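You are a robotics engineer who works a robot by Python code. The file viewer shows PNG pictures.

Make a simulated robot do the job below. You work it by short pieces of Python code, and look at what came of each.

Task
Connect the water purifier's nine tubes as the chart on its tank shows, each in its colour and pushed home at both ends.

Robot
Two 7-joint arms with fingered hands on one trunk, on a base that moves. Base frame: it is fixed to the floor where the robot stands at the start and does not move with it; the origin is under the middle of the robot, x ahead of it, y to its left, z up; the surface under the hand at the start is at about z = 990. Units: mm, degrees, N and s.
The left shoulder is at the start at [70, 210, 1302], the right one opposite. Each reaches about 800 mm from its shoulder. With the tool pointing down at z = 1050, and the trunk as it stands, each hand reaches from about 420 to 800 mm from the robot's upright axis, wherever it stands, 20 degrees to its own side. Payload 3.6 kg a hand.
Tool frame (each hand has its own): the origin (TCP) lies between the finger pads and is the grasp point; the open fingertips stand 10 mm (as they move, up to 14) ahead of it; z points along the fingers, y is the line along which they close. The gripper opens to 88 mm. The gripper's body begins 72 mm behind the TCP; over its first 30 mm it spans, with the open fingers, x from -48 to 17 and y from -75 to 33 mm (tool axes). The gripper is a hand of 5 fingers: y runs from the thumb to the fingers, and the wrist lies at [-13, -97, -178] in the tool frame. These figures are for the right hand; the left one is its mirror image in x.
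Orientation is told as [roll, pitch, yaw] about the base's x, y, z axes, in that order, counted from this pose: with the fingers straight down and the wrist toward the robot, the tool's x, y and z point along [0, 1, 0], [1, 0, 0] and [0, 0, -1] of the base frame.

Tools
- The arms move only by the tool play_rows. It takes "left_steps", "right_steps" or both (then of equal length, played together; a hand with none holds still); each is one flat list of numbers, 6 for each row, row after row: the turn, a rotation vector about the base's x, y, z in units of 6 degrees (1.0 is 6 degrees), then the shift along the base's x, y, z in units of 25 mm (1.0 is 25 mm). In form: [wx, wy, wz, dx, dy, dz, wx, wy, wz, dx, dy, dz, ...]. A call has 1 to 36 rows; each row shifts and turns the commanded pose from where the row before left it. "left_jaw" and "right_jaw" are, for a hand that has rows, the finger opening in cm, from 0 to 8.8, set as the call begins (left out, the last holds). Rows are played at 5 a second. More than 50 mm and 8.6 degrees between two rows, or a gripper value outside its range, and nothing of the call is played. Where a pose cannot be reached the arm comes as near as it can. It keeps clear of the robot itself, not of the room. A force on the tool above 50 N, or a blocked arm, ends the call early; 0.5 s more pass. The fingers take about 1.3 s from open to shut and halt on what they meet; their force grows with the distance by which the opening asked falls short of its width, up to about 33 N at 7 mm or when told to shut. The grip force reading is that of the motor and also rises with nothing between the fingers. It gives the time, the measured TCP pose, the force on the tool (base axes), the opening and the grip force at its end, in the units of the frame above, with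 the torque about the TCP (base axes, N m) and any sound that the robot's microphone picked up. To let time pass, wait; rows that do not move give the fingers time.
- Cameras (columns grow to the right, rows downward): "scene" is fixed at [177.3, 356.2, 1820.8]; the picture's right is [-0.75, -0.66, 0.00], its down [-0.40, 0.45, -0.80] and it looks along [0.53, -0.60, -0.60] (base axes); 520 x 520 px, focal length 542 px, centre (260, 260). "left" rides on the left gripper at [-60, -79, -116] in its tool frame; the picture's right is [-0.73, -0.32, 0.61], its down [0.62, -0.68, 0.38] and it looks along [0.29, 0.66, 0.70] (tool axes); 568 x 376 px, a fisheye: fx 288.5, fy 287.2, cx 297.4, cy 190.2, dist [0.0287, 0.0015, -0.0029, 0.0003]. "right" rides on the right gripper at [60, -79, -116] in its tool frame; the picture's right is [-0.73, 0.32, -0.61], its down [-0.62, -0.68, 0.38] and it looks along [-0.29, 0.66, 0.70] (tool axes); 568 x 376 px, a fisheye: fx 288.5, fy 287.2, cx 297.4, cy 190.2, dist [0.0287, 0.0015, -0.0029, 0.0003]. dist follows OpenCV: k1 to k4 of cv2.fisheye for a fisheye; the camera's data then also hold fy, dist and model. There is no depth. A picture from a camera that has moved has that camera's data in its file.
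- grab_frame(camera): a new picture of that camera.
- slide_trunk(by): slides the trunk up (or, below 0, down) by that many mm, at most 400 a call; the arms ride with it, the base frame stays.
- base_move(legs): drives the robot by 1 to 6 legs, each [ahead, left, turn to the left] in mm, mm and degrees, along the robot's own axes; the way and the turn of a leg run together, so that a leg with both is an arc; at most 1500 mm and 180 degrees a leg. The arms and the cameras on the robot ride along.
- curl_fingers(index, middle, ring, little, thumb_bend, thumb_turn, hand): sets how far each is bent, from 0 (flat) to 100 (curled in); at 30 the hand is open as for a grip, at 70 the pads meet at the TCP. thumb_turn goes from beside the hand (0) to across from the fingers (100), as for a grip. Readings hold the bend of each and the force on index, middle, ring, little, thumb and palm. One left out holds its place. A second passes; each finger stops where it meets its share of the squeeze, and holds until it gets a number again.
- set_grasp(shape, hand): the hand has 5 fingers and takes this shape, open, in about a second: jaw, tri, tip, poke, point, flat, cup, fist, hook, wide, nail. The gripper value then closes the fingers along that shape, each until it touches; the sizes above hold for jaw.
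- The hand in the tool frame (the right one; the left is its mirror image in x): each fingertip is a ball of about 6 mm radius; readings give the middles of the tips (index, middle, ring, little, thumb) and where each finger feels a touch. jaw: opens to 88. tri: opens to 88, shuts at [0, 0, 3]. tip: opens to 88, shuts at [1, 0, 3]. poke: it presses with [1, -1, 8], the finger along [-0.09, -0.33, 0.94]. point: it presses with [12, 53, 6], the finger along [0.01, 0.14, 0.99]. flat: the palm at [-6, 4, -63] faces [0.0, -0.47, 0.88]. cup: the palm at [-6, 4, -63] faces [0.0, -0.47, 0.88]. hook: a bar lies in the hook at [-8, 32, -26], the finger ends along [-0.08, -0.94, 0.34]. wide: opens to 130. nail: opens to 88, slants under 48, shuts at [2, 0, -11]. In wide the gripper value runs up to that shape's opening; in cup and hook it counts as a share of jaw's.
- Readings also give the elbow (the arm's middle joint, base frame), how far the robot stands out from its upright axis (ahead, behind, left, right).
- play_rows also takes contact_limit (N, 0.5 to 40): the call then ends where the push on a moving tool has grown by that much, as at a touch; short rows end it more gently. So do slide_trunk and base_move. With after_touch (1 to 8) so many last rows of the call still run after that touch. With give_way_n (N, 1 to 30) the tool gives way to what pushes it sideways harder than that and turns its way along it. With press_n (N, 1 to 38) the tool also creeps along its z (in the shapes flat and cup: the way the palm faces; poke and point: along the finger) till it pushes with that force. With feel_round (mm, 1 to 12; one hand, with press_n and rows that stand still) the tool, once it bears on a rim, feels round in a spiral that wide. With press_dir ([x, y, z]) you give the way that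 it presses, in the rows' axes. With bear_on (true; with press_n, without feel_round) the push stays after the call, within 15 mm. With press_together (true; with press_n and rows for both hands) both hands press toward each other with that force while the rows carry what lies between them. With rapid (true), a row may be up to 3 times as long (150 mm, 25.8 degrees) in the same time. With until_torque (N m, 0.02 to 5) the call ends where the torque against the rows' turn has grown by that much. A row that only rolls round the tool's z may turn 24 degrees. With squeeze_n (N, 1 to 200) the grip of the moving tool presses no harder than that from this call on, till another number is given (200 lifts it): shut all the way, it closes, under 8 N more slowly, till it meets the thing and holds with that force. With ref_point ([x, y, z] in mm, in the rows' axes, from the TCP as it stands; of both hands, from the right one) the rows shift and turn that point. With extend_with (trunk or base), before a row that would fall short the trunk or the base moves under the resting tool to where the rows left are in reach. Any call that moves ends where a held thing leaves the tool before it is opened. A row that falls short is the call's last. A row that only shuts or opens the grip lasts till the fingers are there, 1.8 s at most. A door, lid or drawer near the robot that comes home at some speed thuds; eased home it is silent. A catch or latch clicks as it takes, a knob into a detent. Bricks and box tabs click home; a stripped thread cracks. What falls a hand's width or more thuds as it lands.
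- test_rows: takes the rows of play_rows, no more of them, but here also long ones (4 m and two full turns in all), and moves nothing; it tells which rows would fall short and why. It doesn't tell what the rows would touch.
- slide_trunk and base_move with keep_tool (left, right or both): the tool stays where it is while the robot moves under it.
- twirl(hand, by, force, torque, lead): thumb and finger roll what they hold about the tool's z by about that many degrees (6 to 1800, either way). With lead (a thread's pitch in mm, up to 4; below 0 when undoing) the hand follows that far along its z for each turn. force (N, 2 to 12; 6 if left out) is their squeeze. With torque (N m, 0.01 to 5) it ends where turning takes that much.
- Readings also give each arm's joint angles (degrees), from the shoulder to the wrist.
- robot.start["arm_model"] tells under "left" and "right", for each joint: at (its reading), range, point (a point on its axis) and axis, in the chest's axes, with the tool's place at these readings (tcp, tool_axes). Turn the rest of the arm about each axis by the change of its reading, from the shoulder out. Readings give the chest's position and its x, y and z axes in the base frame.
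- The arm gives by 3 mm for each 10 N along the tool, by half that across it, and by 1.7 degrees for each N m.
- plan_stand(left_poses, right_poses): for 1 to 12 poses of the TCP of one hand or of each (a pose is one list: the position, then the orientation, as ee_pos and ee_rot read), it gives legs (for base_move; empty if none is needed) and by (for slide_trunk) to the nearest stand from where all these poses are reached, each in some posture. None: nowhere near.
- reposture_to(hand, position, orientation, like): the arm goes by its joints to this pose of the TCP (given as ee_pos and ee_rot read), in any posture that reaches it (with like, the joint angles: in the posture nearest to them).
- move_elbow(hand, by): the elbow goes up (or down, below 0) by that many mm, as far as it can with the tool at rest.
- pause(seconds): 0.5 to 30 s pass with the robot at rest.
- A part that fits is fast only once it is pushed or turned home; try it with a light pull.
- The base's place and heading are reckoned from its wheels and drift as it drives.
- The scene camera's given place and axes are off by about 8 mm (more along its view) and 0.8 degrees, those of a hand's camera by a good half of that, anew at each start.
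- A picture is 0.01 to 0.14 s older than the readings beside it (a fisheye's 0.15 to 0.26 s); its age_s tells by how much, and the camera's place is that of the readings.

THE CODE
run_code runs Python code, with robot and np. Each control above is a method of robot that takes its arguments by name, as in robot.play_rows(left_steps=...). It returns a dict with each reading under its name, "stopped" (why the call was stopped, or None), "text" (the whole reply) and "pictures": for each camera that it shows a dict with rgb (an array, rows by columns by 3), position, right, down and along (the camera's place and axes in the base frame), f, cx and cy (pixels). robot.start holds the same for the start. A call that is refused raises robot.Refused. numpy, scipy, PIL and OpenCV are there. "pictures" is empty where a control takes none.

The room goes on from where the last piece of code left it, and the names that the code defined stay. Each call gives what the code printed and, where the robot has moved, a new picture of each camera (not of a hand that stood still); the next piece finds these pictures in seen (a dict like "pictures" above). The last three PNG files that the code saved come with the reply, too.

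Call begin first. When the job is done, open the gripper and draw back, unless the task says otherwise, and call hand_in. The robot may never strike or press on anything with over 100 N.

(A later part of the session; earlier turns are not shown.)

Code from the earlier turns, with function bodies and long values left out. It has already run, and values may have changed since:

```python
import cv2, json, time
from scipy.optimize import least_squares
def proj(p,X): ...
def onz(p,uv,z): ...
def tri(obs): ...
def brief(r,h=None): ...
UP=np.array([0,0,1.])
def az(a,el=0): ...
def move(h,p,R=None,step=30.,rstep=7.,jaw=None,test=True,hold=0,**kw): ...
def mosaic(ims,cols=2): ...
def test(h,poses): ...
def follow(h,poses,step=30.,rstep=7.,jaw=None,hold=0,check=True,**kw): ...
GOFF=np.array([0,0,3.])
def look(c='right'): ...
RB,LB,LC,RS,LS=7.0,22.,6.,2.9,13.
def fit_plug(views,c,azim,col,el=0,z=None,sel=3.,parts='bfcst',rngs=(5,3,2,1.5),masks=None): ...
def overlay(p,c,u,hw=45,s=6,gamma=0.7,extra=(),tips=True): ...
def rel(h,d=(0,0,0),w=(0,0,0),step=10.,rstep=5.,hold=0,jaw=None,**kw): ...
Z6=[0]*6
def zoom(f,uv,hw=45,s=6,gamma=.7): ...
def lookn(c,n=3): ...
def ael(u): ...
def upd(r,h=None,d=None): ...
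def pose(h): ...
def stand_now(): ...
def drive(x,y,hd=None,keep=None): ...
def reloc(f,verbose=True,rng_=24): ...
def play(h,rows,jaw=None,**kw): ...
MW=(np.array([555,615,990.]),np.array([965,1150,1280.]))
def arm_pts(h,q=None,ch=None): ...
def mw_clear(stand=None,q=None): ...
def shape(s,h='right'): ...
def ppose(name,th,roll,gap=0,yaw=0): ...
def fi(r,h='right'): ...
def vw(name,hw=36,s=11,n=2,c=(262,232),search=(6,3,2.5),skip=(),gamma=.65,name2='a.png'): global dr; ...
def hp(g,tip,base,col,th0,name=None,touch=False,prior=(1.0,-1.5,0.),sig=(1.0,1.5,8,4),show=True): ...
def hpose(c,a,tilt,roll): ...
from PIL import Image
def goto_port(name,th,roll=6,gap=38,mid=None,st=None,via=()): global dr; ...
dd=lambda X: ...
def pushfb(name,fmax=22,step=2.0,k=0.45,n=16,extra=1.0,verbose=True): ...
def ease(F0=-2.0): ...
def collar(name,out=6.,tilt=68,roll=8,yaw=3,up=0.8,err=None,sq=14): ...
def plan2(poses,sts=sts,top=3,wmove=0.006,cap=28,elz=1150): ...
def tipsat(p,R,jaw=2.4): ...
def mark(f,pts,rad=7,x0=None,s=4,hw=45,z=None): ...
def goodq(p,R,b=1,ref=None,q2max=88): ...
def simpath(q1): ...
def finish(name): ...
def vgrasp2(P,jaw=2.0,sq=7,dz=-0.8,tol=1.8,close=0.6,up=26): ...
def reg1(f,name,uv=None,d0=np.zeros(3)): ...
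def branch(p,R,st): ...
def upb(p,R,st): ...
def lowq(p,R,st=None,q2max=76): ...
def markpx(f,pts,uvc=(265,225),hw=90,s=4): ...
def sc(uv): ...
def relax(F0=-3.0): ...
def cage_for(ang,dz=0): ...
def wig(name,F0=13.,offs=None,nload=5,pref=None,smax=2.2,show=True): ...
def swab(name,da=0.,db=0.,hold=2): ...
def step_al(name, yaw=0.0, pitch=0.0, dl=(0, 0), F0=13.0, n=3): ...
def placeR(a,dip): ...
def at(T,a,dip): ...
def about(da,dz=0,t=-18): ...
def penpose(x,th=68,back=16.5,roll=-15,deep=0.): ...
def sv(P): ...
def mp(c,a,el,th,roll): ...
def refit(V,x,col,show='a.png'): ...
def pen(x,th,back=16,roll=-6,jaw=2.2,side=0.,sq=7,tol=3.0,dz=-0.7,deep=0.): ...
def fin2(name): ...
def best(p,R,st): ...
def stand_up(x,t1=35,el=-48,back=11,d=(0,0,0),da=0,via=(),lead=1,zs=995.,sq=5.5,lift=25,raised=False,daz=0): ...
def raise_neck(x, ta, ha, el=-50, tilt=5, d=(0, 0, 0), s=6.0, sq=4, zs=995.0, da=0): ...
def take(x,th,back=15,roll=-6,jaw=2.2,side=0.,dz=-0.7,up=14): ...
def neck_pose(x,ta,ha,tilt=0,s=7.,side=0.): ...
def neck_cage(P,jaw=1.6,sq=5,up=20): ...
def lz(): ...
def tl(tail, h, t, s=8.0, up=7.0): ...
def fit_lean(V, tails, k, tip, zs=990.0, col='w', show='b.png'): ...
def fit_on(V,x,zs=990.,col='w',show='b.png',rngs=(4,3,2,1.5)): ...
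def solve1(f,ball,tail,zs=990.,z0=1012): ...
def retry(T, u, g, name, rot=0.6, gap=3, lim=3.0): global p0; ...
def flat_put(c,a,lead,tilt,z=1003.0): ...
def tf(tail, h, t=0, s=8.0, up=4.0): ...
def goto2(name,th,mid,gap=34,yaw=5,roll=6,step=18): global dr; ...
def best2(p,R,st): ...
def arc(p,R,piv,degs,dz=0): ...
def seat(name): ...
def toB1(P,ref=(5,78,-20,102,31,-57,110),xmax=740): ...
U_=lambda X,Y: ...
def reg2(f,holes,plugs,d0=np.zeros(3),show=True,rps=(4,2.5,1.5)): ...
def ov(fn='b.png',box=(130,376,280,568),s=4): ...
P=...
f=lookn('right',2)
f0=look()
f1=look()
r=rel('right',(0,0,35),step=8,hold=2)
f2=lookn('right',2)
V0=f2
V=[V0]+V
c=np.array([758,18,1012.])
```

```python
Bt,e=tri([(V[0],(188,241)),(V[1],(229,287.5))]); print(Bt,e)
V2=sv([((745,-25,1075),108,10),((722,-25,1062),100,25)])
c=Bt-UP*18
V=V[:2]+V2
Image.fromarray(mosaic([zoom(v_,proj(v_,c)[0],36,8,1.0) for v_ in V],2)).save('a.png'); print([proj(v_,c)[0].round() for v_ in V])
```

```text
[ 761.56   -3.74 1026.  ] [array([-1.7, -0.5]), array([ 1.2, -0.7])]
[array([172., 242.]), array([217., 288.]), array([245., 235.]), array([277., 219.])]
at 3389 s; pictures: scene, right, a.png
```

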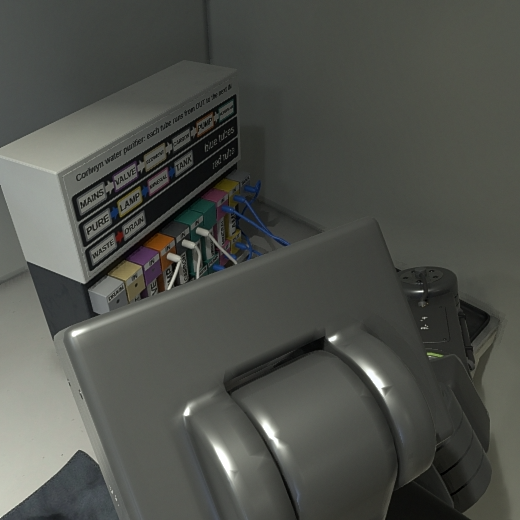

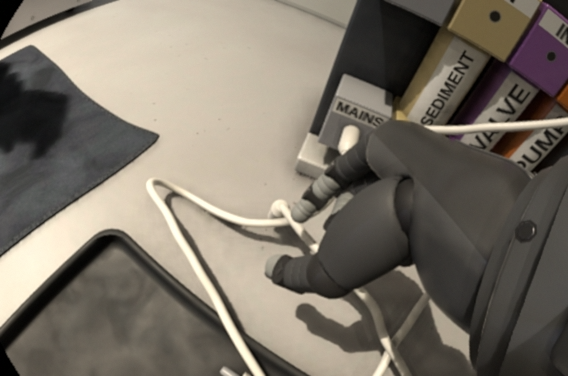

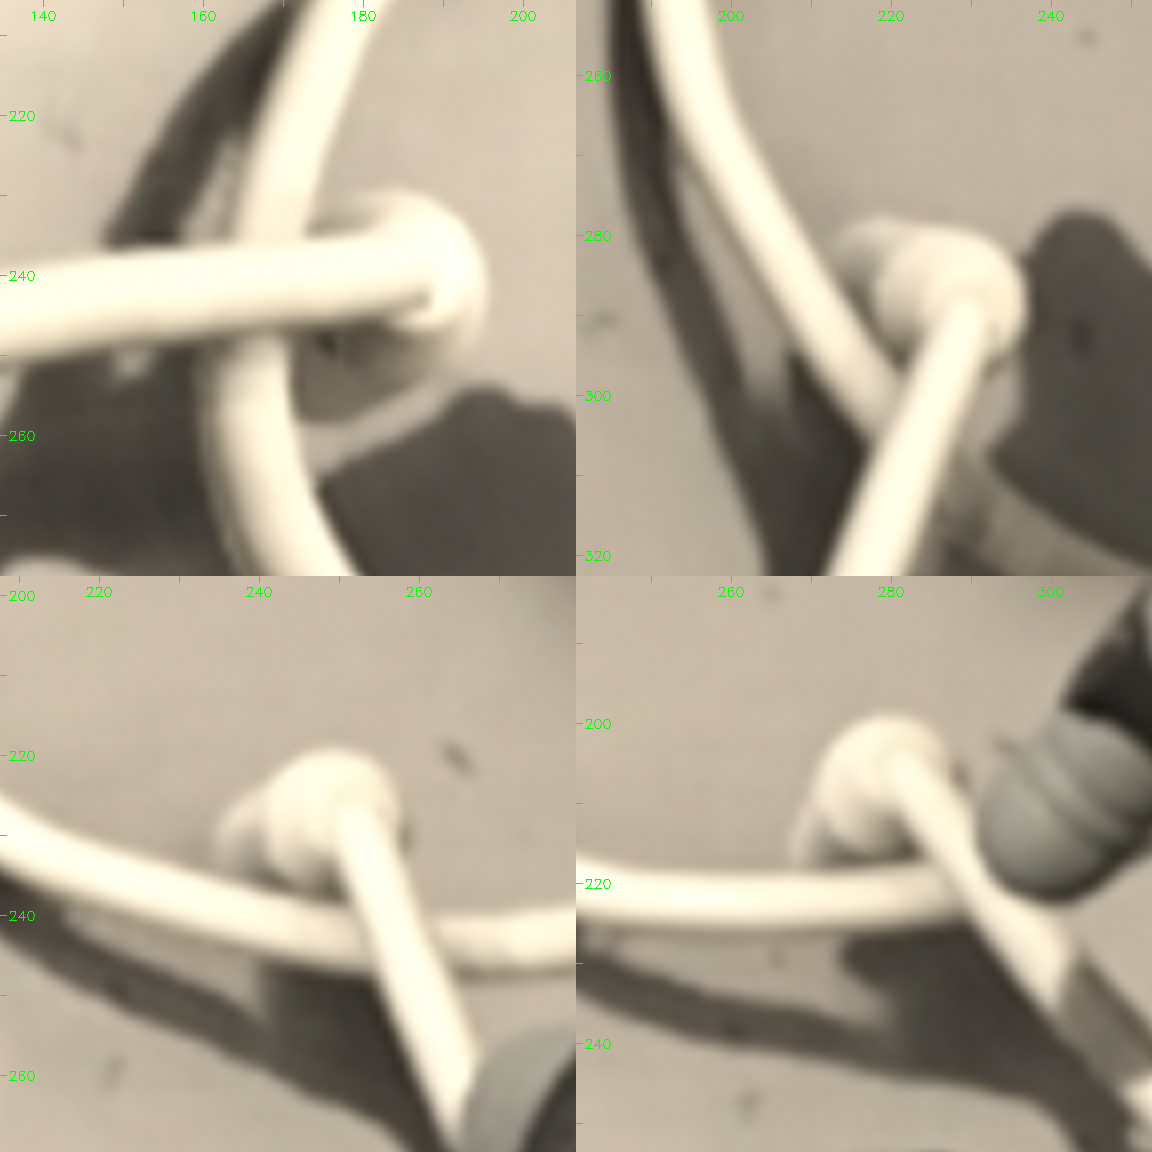

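```python
Bt,e=tri(list(zip(V,[(187.5,240),(229.8,288.3),(251.3,226.3),(281.3,204.8)]))); print(Bt,np.round(e,1))
res=[]
for a0 in (0,90,180,270):
    u=az(a0,-80); y,n,e=fit_plug(V,Bt+28*u,a0,'w',el=-80,sel=25.,rngs=(4,3,2,1.5)); print(y.round(1),n,round(e,2),(y[:3]-28*az(y[3],y[4])).round(1)); res.append((e,y))
y=min(res,key=lambda t:t[0])[1]
Image.fromarray(mosaic([overlay(f,y[:3],az(y[3],y[4]),hw=30,s=9,tips=False) for f in V],2)).save('a.png')
```

```text
[ 760.83   -3.76 1027.  ] [[-1.  -0.7]
 [ 0.3 -1.6]
 [ 1.2 -0.4]
 [ 0.4  0.9]]
[766.3  -3.6 996.4 -20.  -84.7] [30, 31, 27, 30] 0.45 [ 763.8   -2.7 1024.3]
[ 760.6   -2.2 1004.    76.4  -84.8] [21, 31, 31, 36] 0.42 [ 760.    -4.7 1031.9]
[ 754.6   -3.5 1001.9  176.   -76.4] [22, 35, 34, 29] 0.46 [ 761.1   -4.  1029.1]
[ 762.6   -7.7 1002.5  283.2  -76.3] [25, 28, 32, 18] 0.48 [ 761.1   -1.2 1029.7]
at 3389 s; pictures: a.png
```

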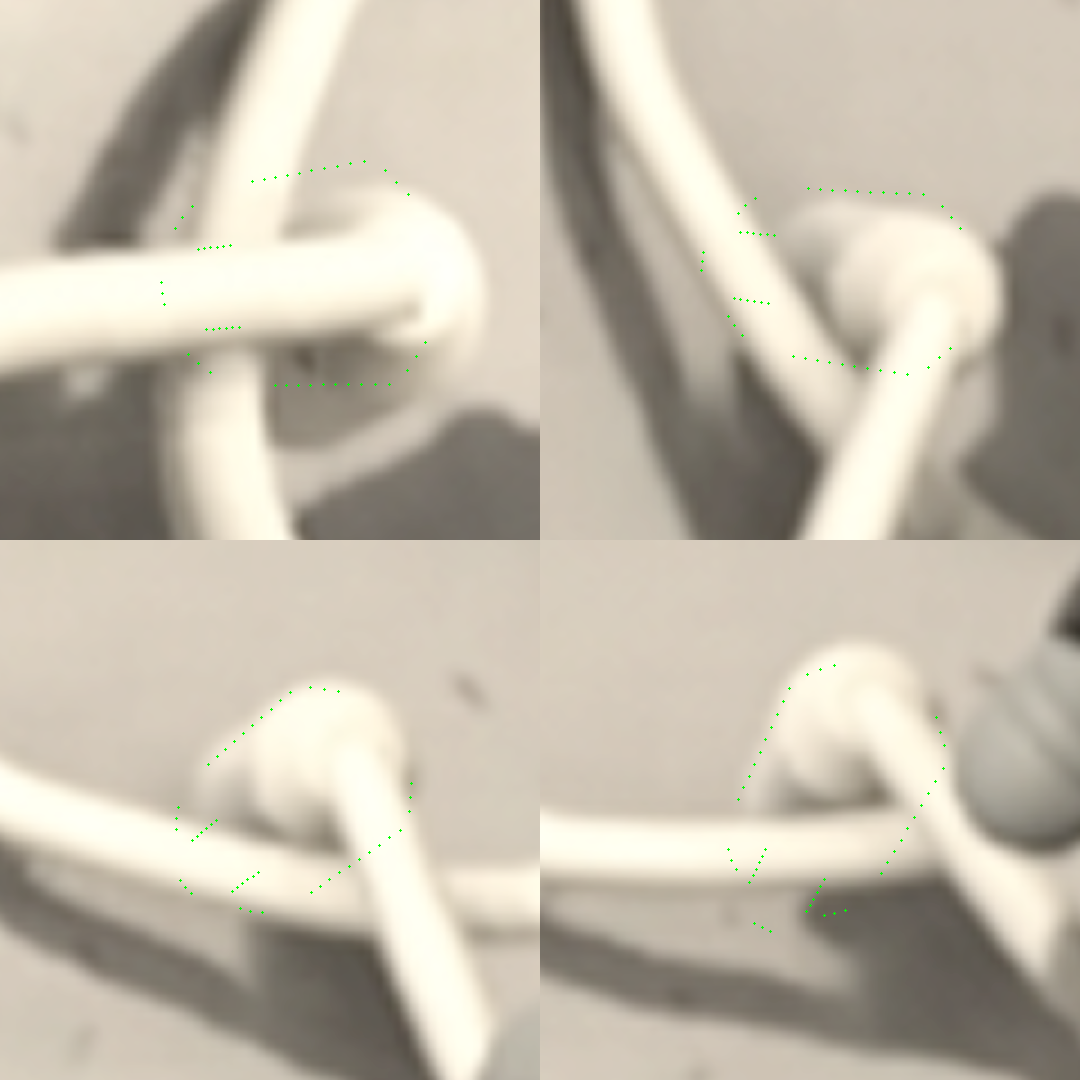

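```python
def outline(f,c,u,n=48):
    a=np.cross(u,[1,0,0.01]); a/=np.linalg.norm(a); b=np.cross(u,a); t=np.linspace(0,2*np.pi,n,endpoint=False); ring=np.cos(t)[:,None]*a+np.sin(t)[:,None]*b
    X=np.r_[c+RB*ring,c-LB*u+RB*ring,c-28*u+3.7*ring]
    return cv2.convexHull(proj(f,X).astype(np.float32))
def fit_outline(V,pts,tails,x0,st=1.2):
    def res(y):
        c=y[:3]; u=np.array([y[3],y[4],-1.]); u/=np.linalg.norm(u); o=[]
        for f,P_,tl_ in zip(V,pts,tails):
            h=outline(f,c,u); o+=[cv2.pointPolygonTest(h,(float(p[0]),float(p[1])),True)/0.5 for p in P_]
            if tl_ is not None: o+=list((proj(f,c-28*u)[0]-tl_)/st)
        return np.array(o)
    s=least_squares(res,x0,diff_step=None,x_scale=[1,1,1,.03,.03],jac=lambda y:np.array([(res(y+d)-res(y-d))/(2*d.sum()) for d in np.diag([.1,.1,.1,.004,.004])]).T,loss='soft_l1')
    y=s.x; u=np.array([y[3],y[4],-1.]); u/=np.linalg.norm(u); x=np.r_[y[:3],ael(u)]
    print('x',x.round(1),'tail',(y[:3]-28*u).round(1),'tip',(y[:3]+13*u).round(1),'cost',round(s.cost,1)); ims=[]
    for f in V:
        uv=proj(f,y[:3]-12*u)[0]; im=zoom(f,uv,28,10,1.0); x0_,y0_=int(uv[0]-28),int(uv[1]-28)
        h=outline(f,y[:3],u)[:,0]; cv2.polylines(im,[np.round((h-[x0_-.5,y0_-.5])*10-.5).astype(np.int32)],True,(0,200,0),1); ims.append(im)
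    Image.fromarray(mosaic(ims,2)).save('a.png'); return x
pts=[[(184,229),(178,230.5),(191,231.5),(195.5,241),(193,250),(185,255),(176,258.3)],
     [(212.3,284),(214.5,279.5),(219,277.6),(229,278.8),(234.5,281.5),(237,288)],
     [(234.2,231),(236.3,226.3),(243,221.8),(249.5,219),(255,221.3),(257.8,227.5)],
     [(267.3,215),(269,210),(272.5,203),(279.5,198.7),(285,201),(287.5,206)]]
x=fit_outline(V,pts,[(187.5,240),(229.8,288.3),(251.3,226.3),(281.3,204.8)],np.array([765,-4,1001,0.15,0.]))
```

```text
x [ 767.6   -0.4 1000.9   25.5  -73. ] tail [ 760.2   -3.9 1027.7] tip [771.    1.2 988.5] cost 32.8
at 3389 s; pictures: a.png
```

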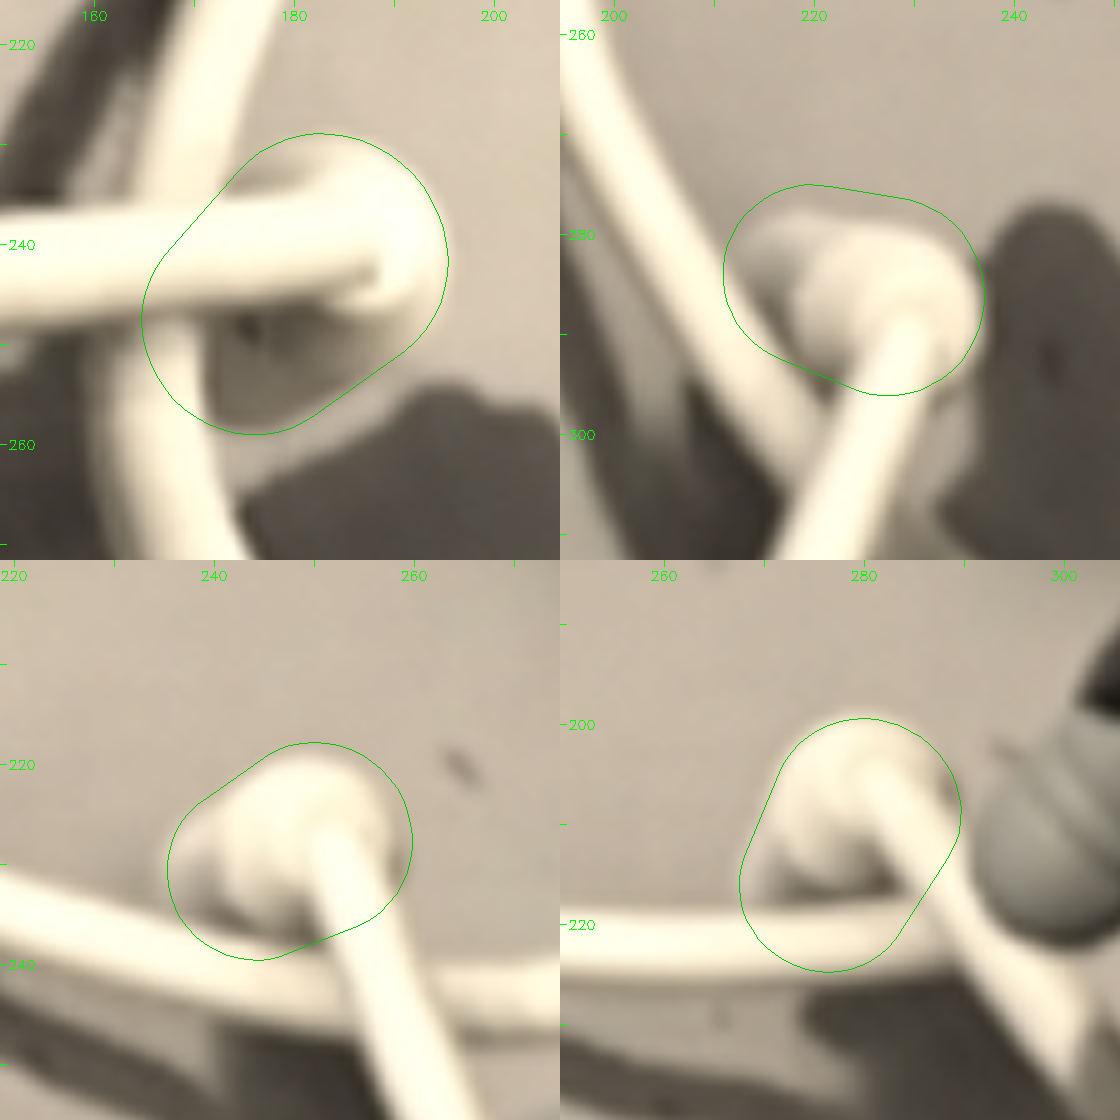

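```python
from scipy.spatial import cKDTree
def dens(P_,n=200):
    P_=np.array(P_,float); s=np.r_[0,np.cumsum(np.linalg.norm(np.diff(P_,axis=0),axis=1))]; t=np.linspace(0,s[-1],n); return np.c_[np.interp(t,s,P_[:,0]),np.interp(t,s,P_[:,1])]
def cv3(f0,pts,others,zr=(990,1080)):
    T=[(f,cKDTree(dens(P_))) for f,P_ in others]; out=[]
    for p in pts:
        zs=np.arange(zr[0],zr[1],0.25); X=np.array([onz(f0,p,z) for z in zs]); d=sum(t.query(proj(f,X))[0]**2 for f,t in T); j=d.argmin(); out.append(X[j]); print(X[j].round(1),round(float(np.sqrt(d[j])),1))
    return np.array(out)
W1s=cv3(V[0],[(178,208),(173,220),(168.3,235),(166,250),(168,265)],[(V[1],[(190,240),(192,255),(198,268),(208,284),(219,300),(230,312),(250,324)]),(V[2],[(208,228),(215,231),(230,238),(250,243),(270,243),(280,242)]),(V[3],[(225,215),(245,220.5),(260,221),(280,221),(290,220),(300,219)])])
W3s=cv3(V[0],[(180,240.5),(168,242),(150,243.5),(136,245.5)],[(V[1],[(229.5,289),(224,302),(219,315),(216,323),(210,340)]),(V[2],[(251.5,227),(256,240),(262,256),(265,267),(270,280)]),(V[3],[(281.5,205),(289,217),(297,229),(304,238),(312,248)])])
```

```text
[ 746.6   14.  1004.8] 2.4
[ 750.7    5.1 1007.5] 2.7
[ 752.   -14.1 1031.5] 2.6
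[ 758.6  -17.8 1027. ] 2.2
[ 767.3  -19.2 1021.2] 7.4
[ 759.3   -7.3 1026.2] 1.4
[ 756.1  -13.8 1025.8] 1.5
[ 750.9  -23.5 1026.5] 1.9
[ 747.6  -30.5 1026.2] 2.9
at 3389 s; pictures: none, as the robot has not moved
```

```python
def vpose(cg,u,h,th):
    u=np.array(u,float); rt=az(h-90); rt=rt-(rt@u)*u; rt/=np.linalg.norm(rt); up=np.cross(rt,u); t=np.radians(th); z=np.sin(t)*u-np.cos(t)*up
    R=np.array([np.cross(rt,z),rt,z]).T; return np.array(cg,float)-R@GOFF,R
cg=np.array([763.3,-2.3,1017.3]); u=az(33,-76)
for h_ in (55,66,78):
    p,R=vpose(cg,u,h_,57); print(h_,best(p,R,stand_now()),np.round(tipsat(p,R,2.1),1).tolist(),(p+R@[15,45,-48]).round(),(p+R@[-13,-97,-178]).round())
p,R=vpose(cg,u,66,57)
print(test('right',[(p-R[:,2]*55,R),(p,R)]))
```

```text
55 8 [[781.0, -7.1, 1016.4], [772.9, -17.5, 1021.2], [749.6, 7.7, 1015.8]] [ 815.   -1. 1064.] [ 702.  104. 1183.]
66 9 [[781.6, -3.8, 1017.0], [775.4, -15.3, 1022.0], [748.1, 5.0, 1015.1]] [ 813.   10. 1065.] [ 679.   97. 1177.]
78 12 [[781.6, -0.1, 1017.5], [777.6, -12.4, 1022.8], [747.0, 1.7, 1014.4]] [ 808.   21. 1065.] [ 656.   84. 1170.]
True
at 3389 s; pictures: scene
```

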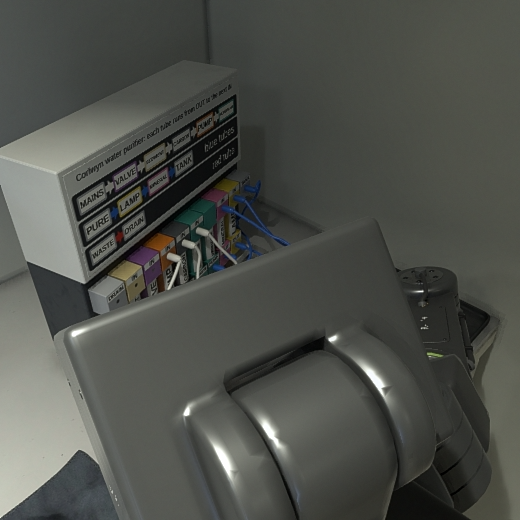

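```python
for st in ([184,258,0,1398],[184,330,0,1398],[184,400,0,1398],[150,400,0,1398],[184,450,0,1398],[184,400,0,1440],[150,258,0,1398],[184,330,0,1440],[184,258,15,1398],[184,300,15,1398]):
    print(st,best(p,R,st),[best(*ppose(n,65,6,g_,5),st) for n in ('U2','U1','U0') for g_ in (30,0)])
```

```text
[184, 258, 0, 1398] 9 [19, 22, 13, 17, 6, 8]
[184, 330, 0, 1398] 14 [25, 28, 20, 23, 13, 16]
[184, 400, 0, 1398] 20 [36, 37, 28, 29, 21, 23]
[150, 400, 0, 1398] 23 [38, 40, 30, 32, 24, 27]
[184, 450, 0, 1398] 25 [43, 44, 35, 36, 27, 28]
[184, 400, 0, 1440] 21 [40, 41, 33, 35, 28, 30]
[150, 258, 0, 1398] 12 [23, 24, 18, 18, 9, 12]
[184, 330, 0, 1440] 16 [33, 34, 27, 29, 22, 23]
[184, 258, 15, 1398] 5 [18, 18, 10, 12, 3, 6]
[184, 300, 15, 1398] 8 [22, 22, 17, 17, 9, 9]
at 3389 s; pictures: none, as the robot has not moved
```

```python
print(MW, mw_clear(), mw_clear([184,400,0,1398]), mw_clear([184,400,0,1420]), pose('left'))
print(arm_pts('left').round())
```

```text
(array([555., 615., 990.]), array([ 965., 1150., 1280.])) 196.4450613415756 199.34620206587056 216.19544016214743 (array([ 583.68,  369.6 , 1465.  ]), array([[ 0.93,  0.37, -0.03],
       [ 0.27, -0.75, -0.6 ],
       [-0.25,  0.55, -0.8 ]]))
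[[ 256.  470. 1397.]
 [ 279.  515. 1398.]
 [ 303.  561. 1399.]
 [ 326.  607. 1399.]
 [ 350.  652. 1400.]
 [ 373.  698. 1401.]
 [ 396.  744. 1402.]
 [ 396.  744. 1402.]
 [ 424.  713. 1427.]
 [ 452.  681. 1451.]
 [ 480.  650. 1476.]
 [ 508.  619. 1501.]
 [ 536.  587. 1526.]
 [ 564.  556. 1551.]
 [ 564.  556. 1551.]
 [ 567.  525. 1536.]
 [ 570.  495. 1522.]
 [ 573.  464. 1508.]
 [ 576.  434. 1494.]
 [ 579.  403. 1480.]
 [ 582.  373. 1465.]]
at 3389 s; pictures: none, as the robot has not moved
```

```python
r=follow('right',[hpose((720,0,1110),70,25,0)],hold=1); brief(r,'right')
r=drive(178,400,0,keep='both'); brief(r,'right'); brief(r,'left'); print(mw_clear())
r=follow('right',[hpose((725,-20,1130),45,40,0)],hold=3); brief(r,'right')
f=lookn('right',3); g,d,obs=reloc(f); print(d)
```

```text
right pos [707.0, -21.1, 1112.7] rot [25.2, -0.2, -21.9] F [0.4, 0.3, -0.5] open 25.6 grip 0.0 q [49.2, 68.6, -66.4, 113.9, 39.4, -48.4, 86.4] elbow [348.1, -236.7, 1318.0]
stopped None base [181.4, 256.2, -1.8] out [568.0, 267.0, 559.0, 558.0] chest [186.5, 254.7, 1398.9]
base [ 181.4  395.7   -0.2 1395.1] None
right pos [708.0, -22.5, 1111.6] rot [25.3, -0.1, -21.9] F [-0.3, -0.1, 0.4] open 25.6 grip 0.1 q [53.1, 79.7, -70.7, 97.6, 69.6, -30.9, 54.2] elbow [304.6, -114.0, 1352.2]
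stopped None base [182.9, 393.4, -2.1] out [576.0, 267.0, 479.0, 570.0] chest [185.0, 394.4, 1395.1]
left pos [584.6, 352.3, 1464.4] rot [-17.1, -33.4, -66.0] F [-0.3, -0.1, -0.5] open 18.8 grip 0.0 q [97.3, 45.5, -67.2, 118.6, 109.8, -39.4, 14.1] elbow [494.1, 795.4, 1438.6]
stopped None base [182.9, 393.4, -2.1] out [576.0, 267.0, 479.0, 570.0] chest [185.0, 394.4, 1395.1]
171.72189092473877
right pos [709.8, -41.0, 1133.1] rot [40.0, -0.1, -46.8] F [-0.2, -0.4, 0.0] open 25.6 grip 0.1 q [44.2, 84.1, -65.3, 105.4, 34.1, -29.7, 112.9] elbow [280.8, -120.0, 1361.6]
stopped None base [182.9, 393.3, -2.1] out [568.0, 267.0, 480.0, 576.0] chest [185.0, 394.8, 1395.1]
reg right [-0.16  0.95 -0.33  0.02 -0.01  0.06] {'U0': 0.01, 'U1': 0.03, 'U2': 0.02}
[-0.16  0.95 -0.33  0.02 -0.01  0.06]
at 3397 s; pictures: scene, right
```

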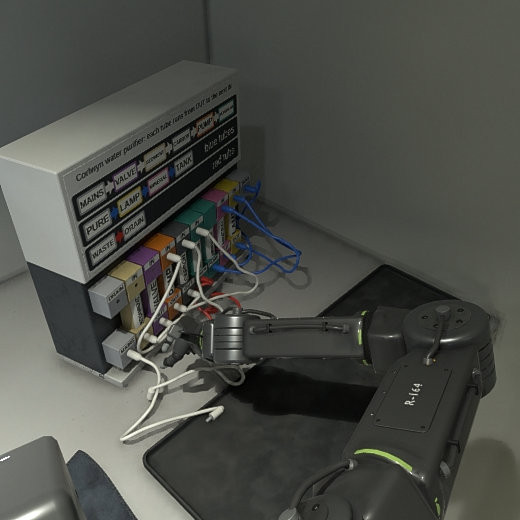

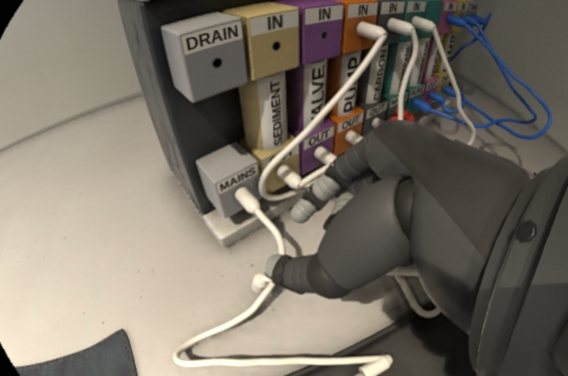

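```python
play('right',[Z6],squeeze_n=200); shape('tri'); 
p,R=vpose(cg,u,66,57); A=-R[:,2]
r=follow('right',[(p+A*70,R)],hold=2,jaw=2.1); fa=lookn('right',2)
r=follow('right',[(p+A*32,R)],step=10,hold=3); fb=lookn('right',2); fi(r)
def dro(f,c,u,hw=34,s=8,g=.9,ctr=None):
    uv=proj(f,c-12*u)[0] if ctr is None else ctr; im=zoom(f,uv,hw,s,g); x0_,y0_=int(uv[0]-hw),int(uv[1]-hw)
    h=outline(f,c,u)[:,0]; cv2.polylines(im,[np.round((h-[x0_-.5,y0_-.5])*s-.5).astype(np.int32)],True,(0,200,0),1)
    t=(proj(f,c+10.1*u)[0]-[x0_-.5,y0_-.5])*s-.5; cv2.circle(im,(int(t[0]),int(t[1])),4,(255,0,0),1); return im
Image.fromarray(mosaic([dro(f_,cg+15.5*u,u) for f_ in (fa,fb)],2)).save('a.png')
```

```text
t 3402.0 open 20.6 ff [0.1, 0.0, 0.1] tips [[7.3, 17.2, 3.1], [-8.2, 16.3, 2.3], [-0.8, -17.3, 2.2]] F [0.32, 0.0, -0.1] touch []
at 3402 s; pictures: scene, right, a.png
```

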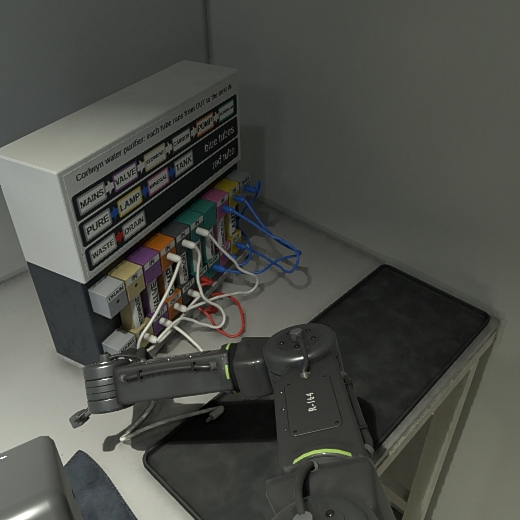

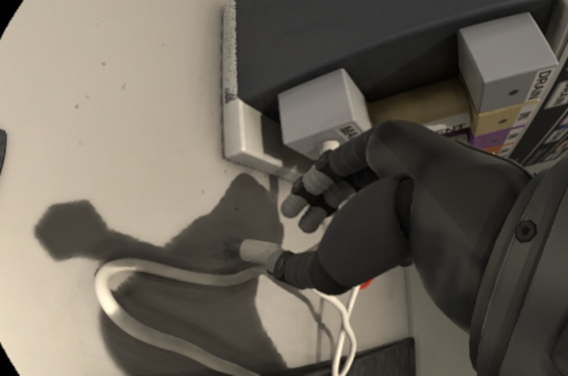

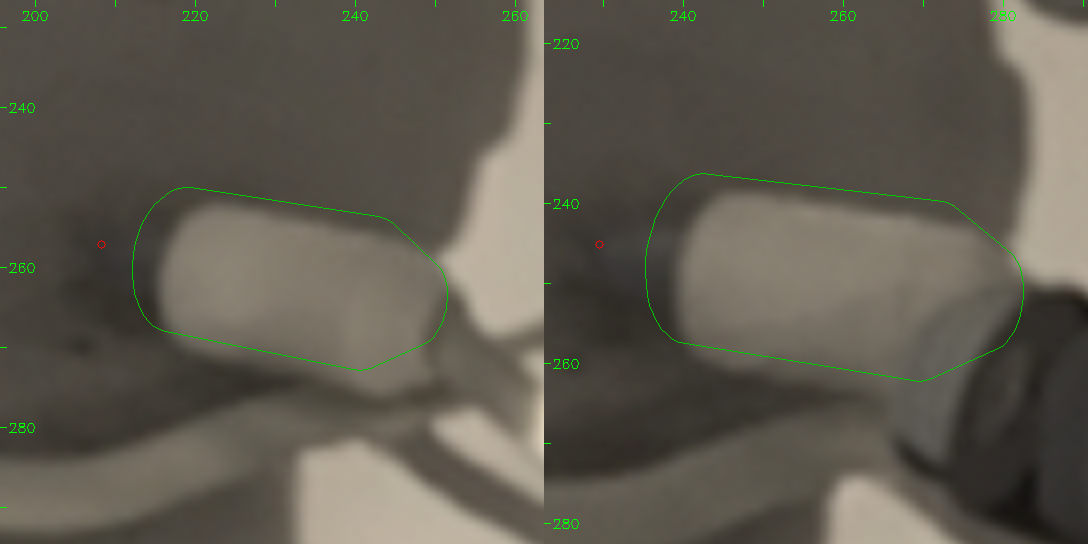

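```python
ptsa=[(215.3,262),(217,255),(222,251.8),(232,253.3),(243,255.3),(219,269.7),(230,272.5),(243,275.6)]
ptsb=[(238.8,251),(240.8,242.5),(246,238.4),(258,239.8),(270,241.8),(243,259.6),(255,261.7),(264,263)]
x=fit_outline(V[2:]+[fa,fb],pts[2:]+[ptsa,ptsb],[(251.3,226.3),(281.3,204.8),None,None],np.array([765,-2,1003,0.2,0.1]))
y,n,e=fit_plug([fa,fb],x[:3],x[3],'w',el=x[4],sel=15.,rngs=(3,2,1.5)); print(y.round(1),n,e)
print((x[:3]-15.5*az(x[3],x[4])).round(1),(y[:3]-15.5*az(y[3],y[4])).round(1))
```

```text
x [ 765.1   -1.1 1004.5   26.6  -73.9] tail [ 758.1   -4.6 1031.4] tip [768.3   0.5 992. ] cost 19.1
[ 764.8   -0.8 1004.9   44.1  -71.8] [34, 30] 0.1002631531437278
[ 761.2   -3.1 1019.4] [ 761.3   -4.1 1019.6]
at 3402 s; pictures: a.png
```

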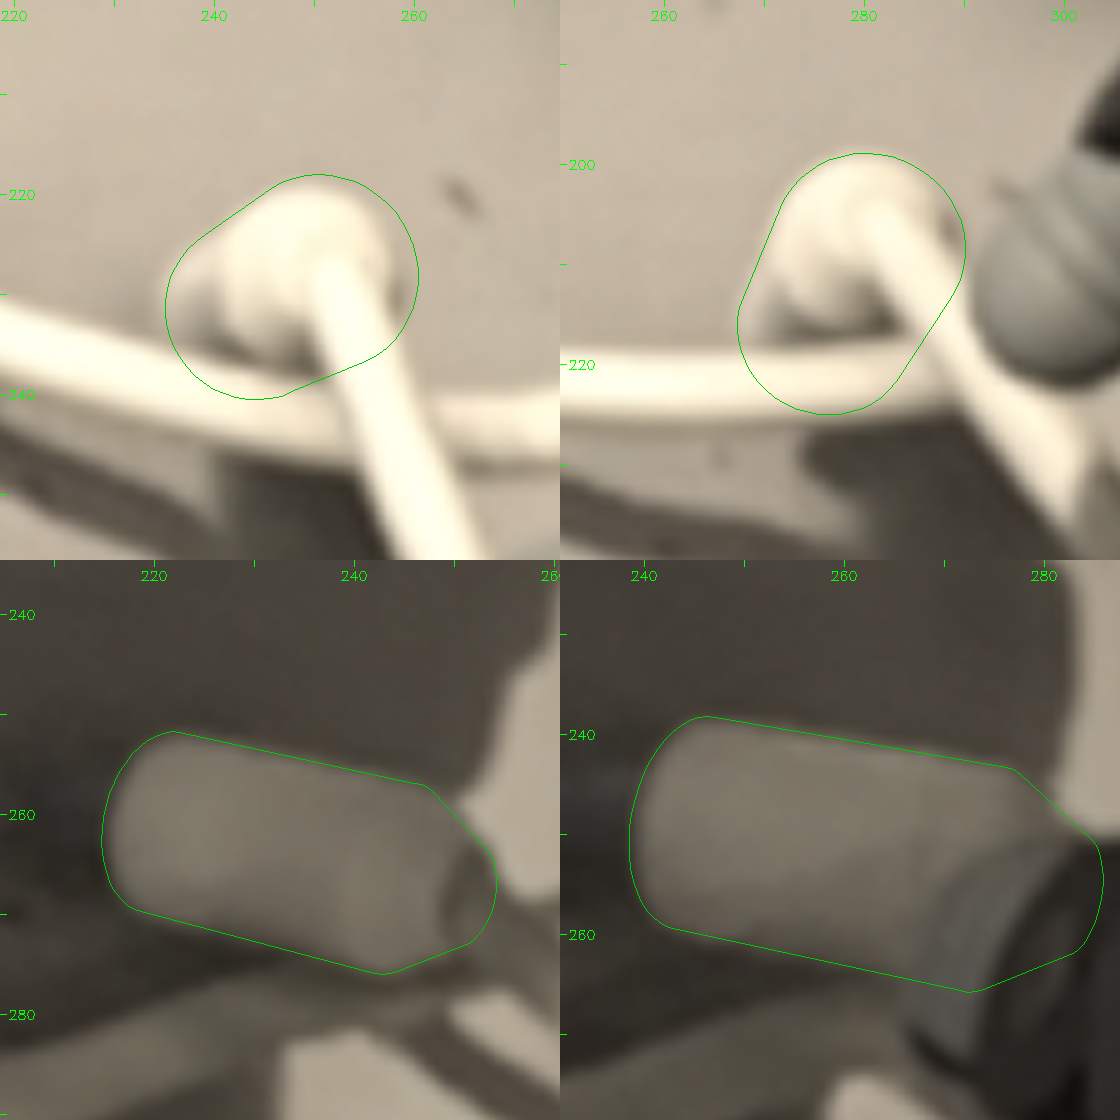

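```python
cg=np.array([761.6,-3.1,1018.8]); u=az(36,-74)
p,R=vpose(cg,u,66,57); A=-R[:,2]
r=move('right',p+A*22,R,step=4,hold=1,test=False)
r=move('right',p,R,step=2,contact_limit=2.0,test=False); fi(r); print((pose('right')[0]-p).round(1))
f0=lookn('right',2); Image.fromarray(dro(f0,cg+15.5*u,u,hw=45,s=9,g=.7)).save('a.png')
```

```text
t 3406.3 open 20.6 ff [0.0, 0.0, 0.0] tips [[7.3, 17.2, 3.1], [-8.2, 16.3, 2.3], [-0.8, -17.3, 2.2]] F [-0.1, 0.1, 0.2] touch [] 
[ 0.2  0.1 -0.1]
at 3406 s; pictures: scene, right, a.png
```

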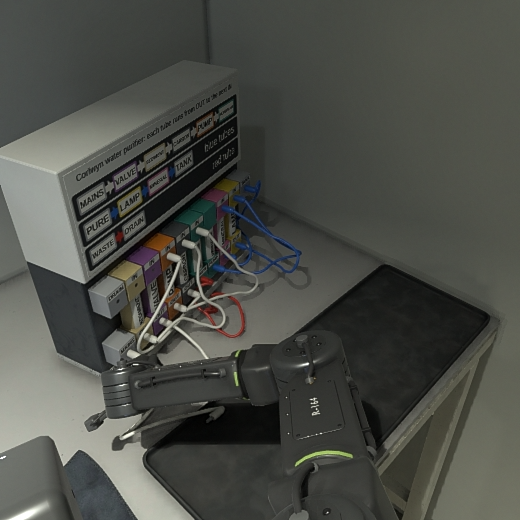

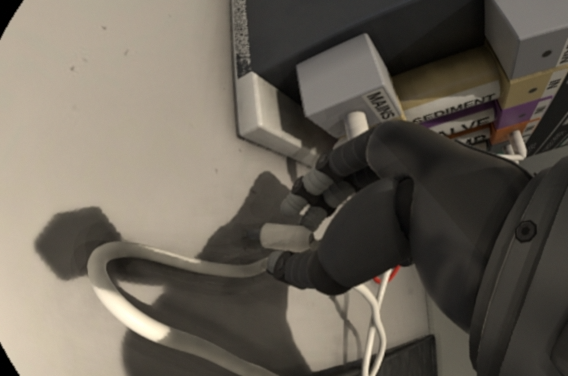

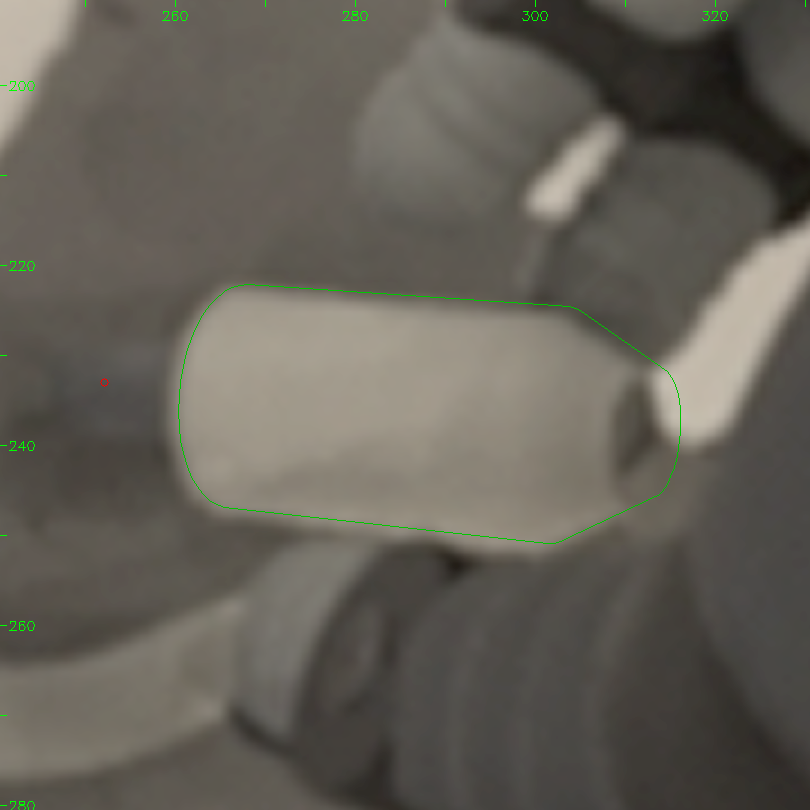

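```python
r=rel('right',u*1.2,step=2,hold=1)
r=play('right',[Z6]*7,jaw=0.6,squeeze_n=7); fi(r); f1=look()
r=rel('right',-u*14+az(66)*4,step=4,hold=2); fi(r); f2=look()
Image.fromarray(mosaic([zoom(f,(280,232),45,6,.6) for f in (f1,f2)],2)).save('a.png')
```

```text
t 3408.9 open 9.2 ff [2.7, 3.2, 5.6] tips [[6.6, 10.1, 2.7], [-6.9, 11.5, 3.3], [0.5, -9.7, 2.0]] F [-0.01, 0.03, 0.23] touch [[6.1, 6.5, 4.5], [-4.8, 7.0, 2.1], [-0.3, -6.2, 3.3]] 
t 3410.2 open 9.2 ff [2.9, 3.3, 5.8] tips [[6.6, 10.1, 2.7], [-6.9, 11.5, 3.3], [0.5, -9.7, 2.0]] F [0.06, -0.29, -0.16] touch [[4.8, 5.5, 3.8], [-4.9, 6.6, 2.0], [0.1, -5.9, 3.9]]
at 3410 s; pictures: scene, right, a.png
```

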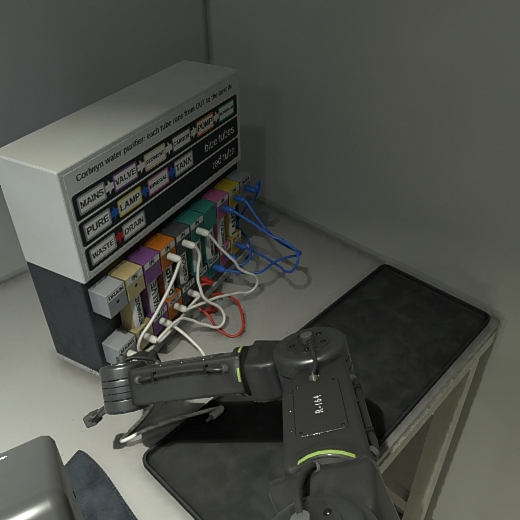

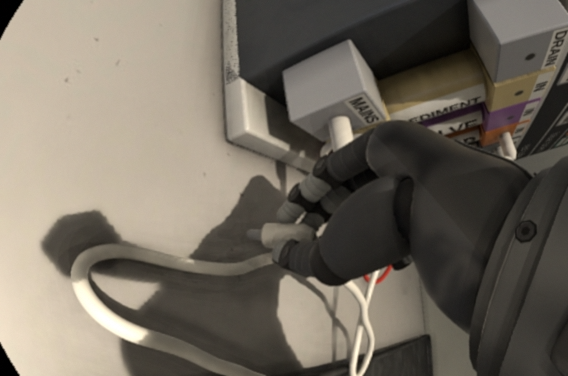

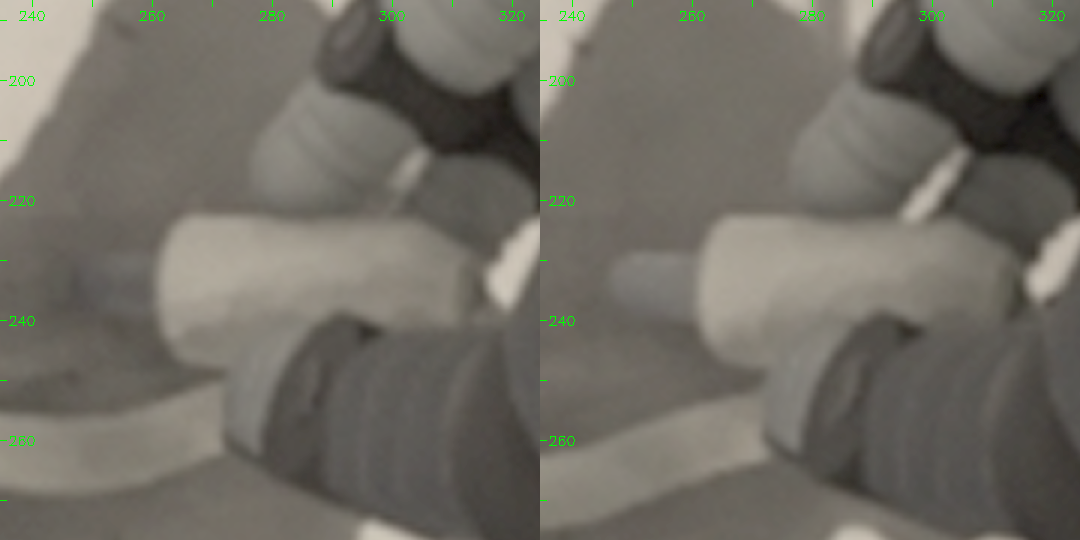

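```python
p,R=pose('right'); c0=p+R@GOFF
P=[vpose((752,2,1075),az(45,-68),62,57),mp((738,-25,1135),42,-38,58,0),mp((765,-62,1180),20,-10,62,4),ppose('U1',62,6,30,5)]
print(test('right',P))
r=follow('right',P[:2],step=15,rstep=6,hold=1); fi(r); brief(r,'right')
if min(r['right_finger forces'][:2])>1:
    r=follow('right',P[2:],step=15,rstep=6,hold=3); fi(r); brief(r,'right')
    dr=np.zeros(6); g=vw('U1',c=(250,234),hw=40,s=10)
```

```text
True
t 3412.9 open 9.2 ff [2.9, 3.4, 5.6] tips [[7.0, 10.9, 2.8], [-6.9, 11.5, 3.3], [0.5, -9.7, 2.0]] F [0.5, -0.7, -0.1] touch [[4.2, 7.3, 4.1], [-5.0, 8.4, 1.8], [0.0, -5.0, 2.3]] 
right pos [724.7, -48.3, 1137.0] rot [19.9, 0.2, -50.1] F [0.5, -0.7, -0.1] open 9.2 grip 6.7 q [57.0, 75.1, -67.5, 101.7, 43.9, -58.3, 93.4] elbow [329.9, -110.0, 1346.5]
stopped None base [182.9, 393.3, -2.1] out [586.0, 267.0, 480.0, 567.0] chest [184.7, 395.2, 1393.5]
t 3415.7 open 9.2 ff [2.8, 3.5, 5.4] tips [[7.0, 10.9, 2.8], [-6.9, 11.5, 3.3], [0.5, -9.7, 2.0]] F [0.24, -0.41, -0.06] touch [[5.9, 7.1, 4.0], [-5.3, 9.0, 1.7], [0.2, -4.1, 1.5]] 
right pos [790.1, -99.3, 1190.1] rot [62.0, 5.8, -84.2] F [-0.2, 0.1, -0.6] open 9.2 grip 6.8 q [49.9, 71.2, -61.6, 96.3, 12.4, -53.6, 158.8] elbow [340.4, -102.3, 1323.6]
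stopped None base [182.9, 393.3, -2.1] out [642.0, 267.0, 480.0, 561.0] chest [184.3, 395.1, 1393.0]
reg right [-0.8   0.71 -0.29 -0.11 -0.02  0.12] {'U0': 0.04, 'U1': 0.13, 'U2': 0.07}
hole px [230.2 237.6]
at 3416 s; pictures: scene, right, a.png
```

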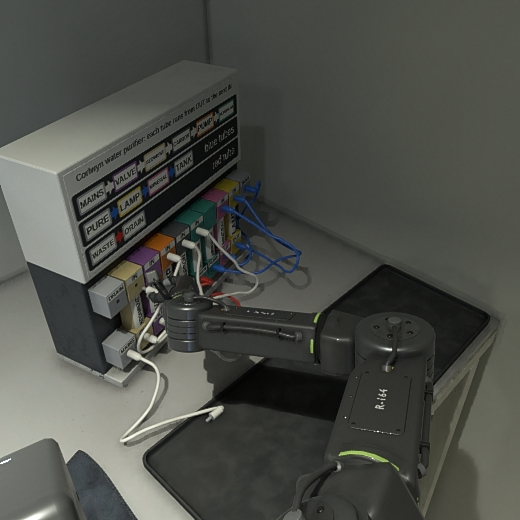

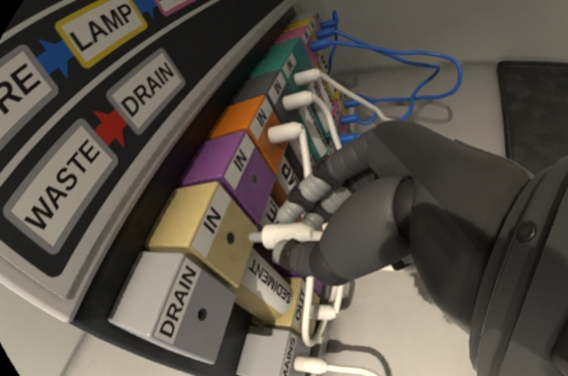

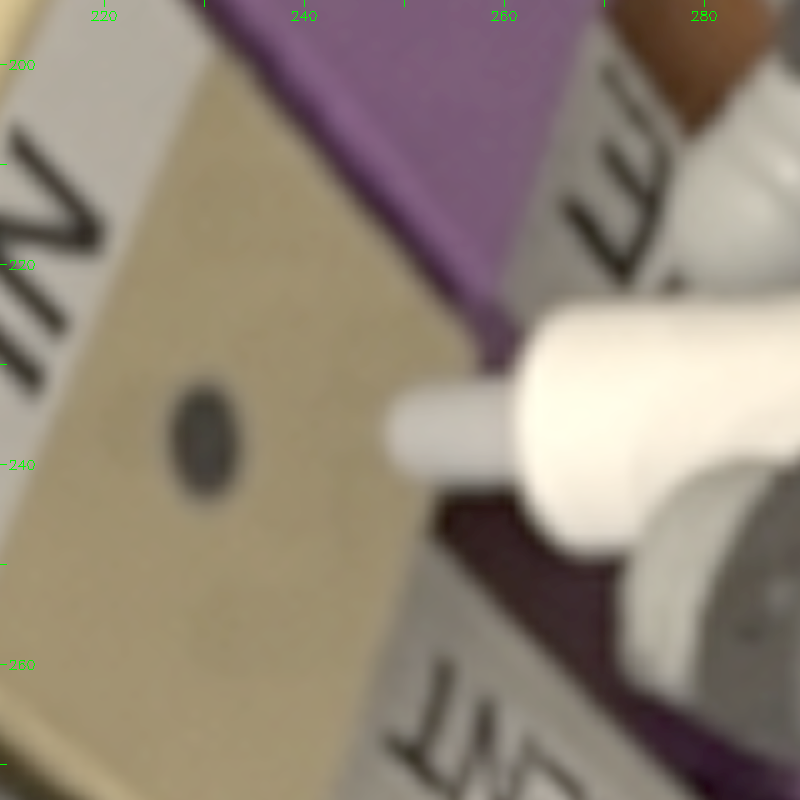

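```python
r=upd(robot.move_elbow(hand='right',by=-60)); r=play('right',[Z6]*2); brief(r,'right'); fi(r)
g=vw('U1',c=(250,234),hw=30,s=14)
T,u=hp(g,np.array([247.9,236.7]),np.array([260.9,235.8]),'w',60,'U1',prior=(0.8,0.0,-2),sig=(0.9,1.0,7,5))
```

```text
right pos [790.1, -99.3, 1190.0] rot [62.0, 5.9, -84.2] F [-0.1, 0.3, -1.0] open 9.2 grip 6.8 q [26.4, 61.6, -27.4, 96.2, 10.2, -56.2, 142.0] elbow [329.6, -83.7, 1264.2]
stopped None base [182.9, 393.3, -2.1] out [642.0, 267.0, 480.0, 547.0] chest [184.4, 395.2, 1393.5]
t 3417.6 open 9.2 ff [2.8, 3.3, 5.4] tips [[7.0, 10.9, 2.8], [-6.9, 11.5, 3.3], [0.5, -9.7, 2.0]] F [0.38, -0.42, -0.17] touch [[5.8, 6.9, 3.8], [-4.6, 7.8, 1.5], [0.3, -5.7, 1.8]] 
reg right [-0.85  1.18 -0.64 -0.11 -0.02  0.12] {'U0': 0.02, 'U1': 0.07, 'U2': 0.05}
hole px [229.9 236.9]
front,ey,ev,th,yaw [15.3  1.   0.3 62.3 -5. ] cost 0.7 nE 0 apex [247.9 236.5] base [260.9 236. ]
tip rel port (n,r,up): [-14.09   0.03  -0.35] axis az/el err [0.  0.2]
at 3418 s; pictures: scene, a.png, b.png
```

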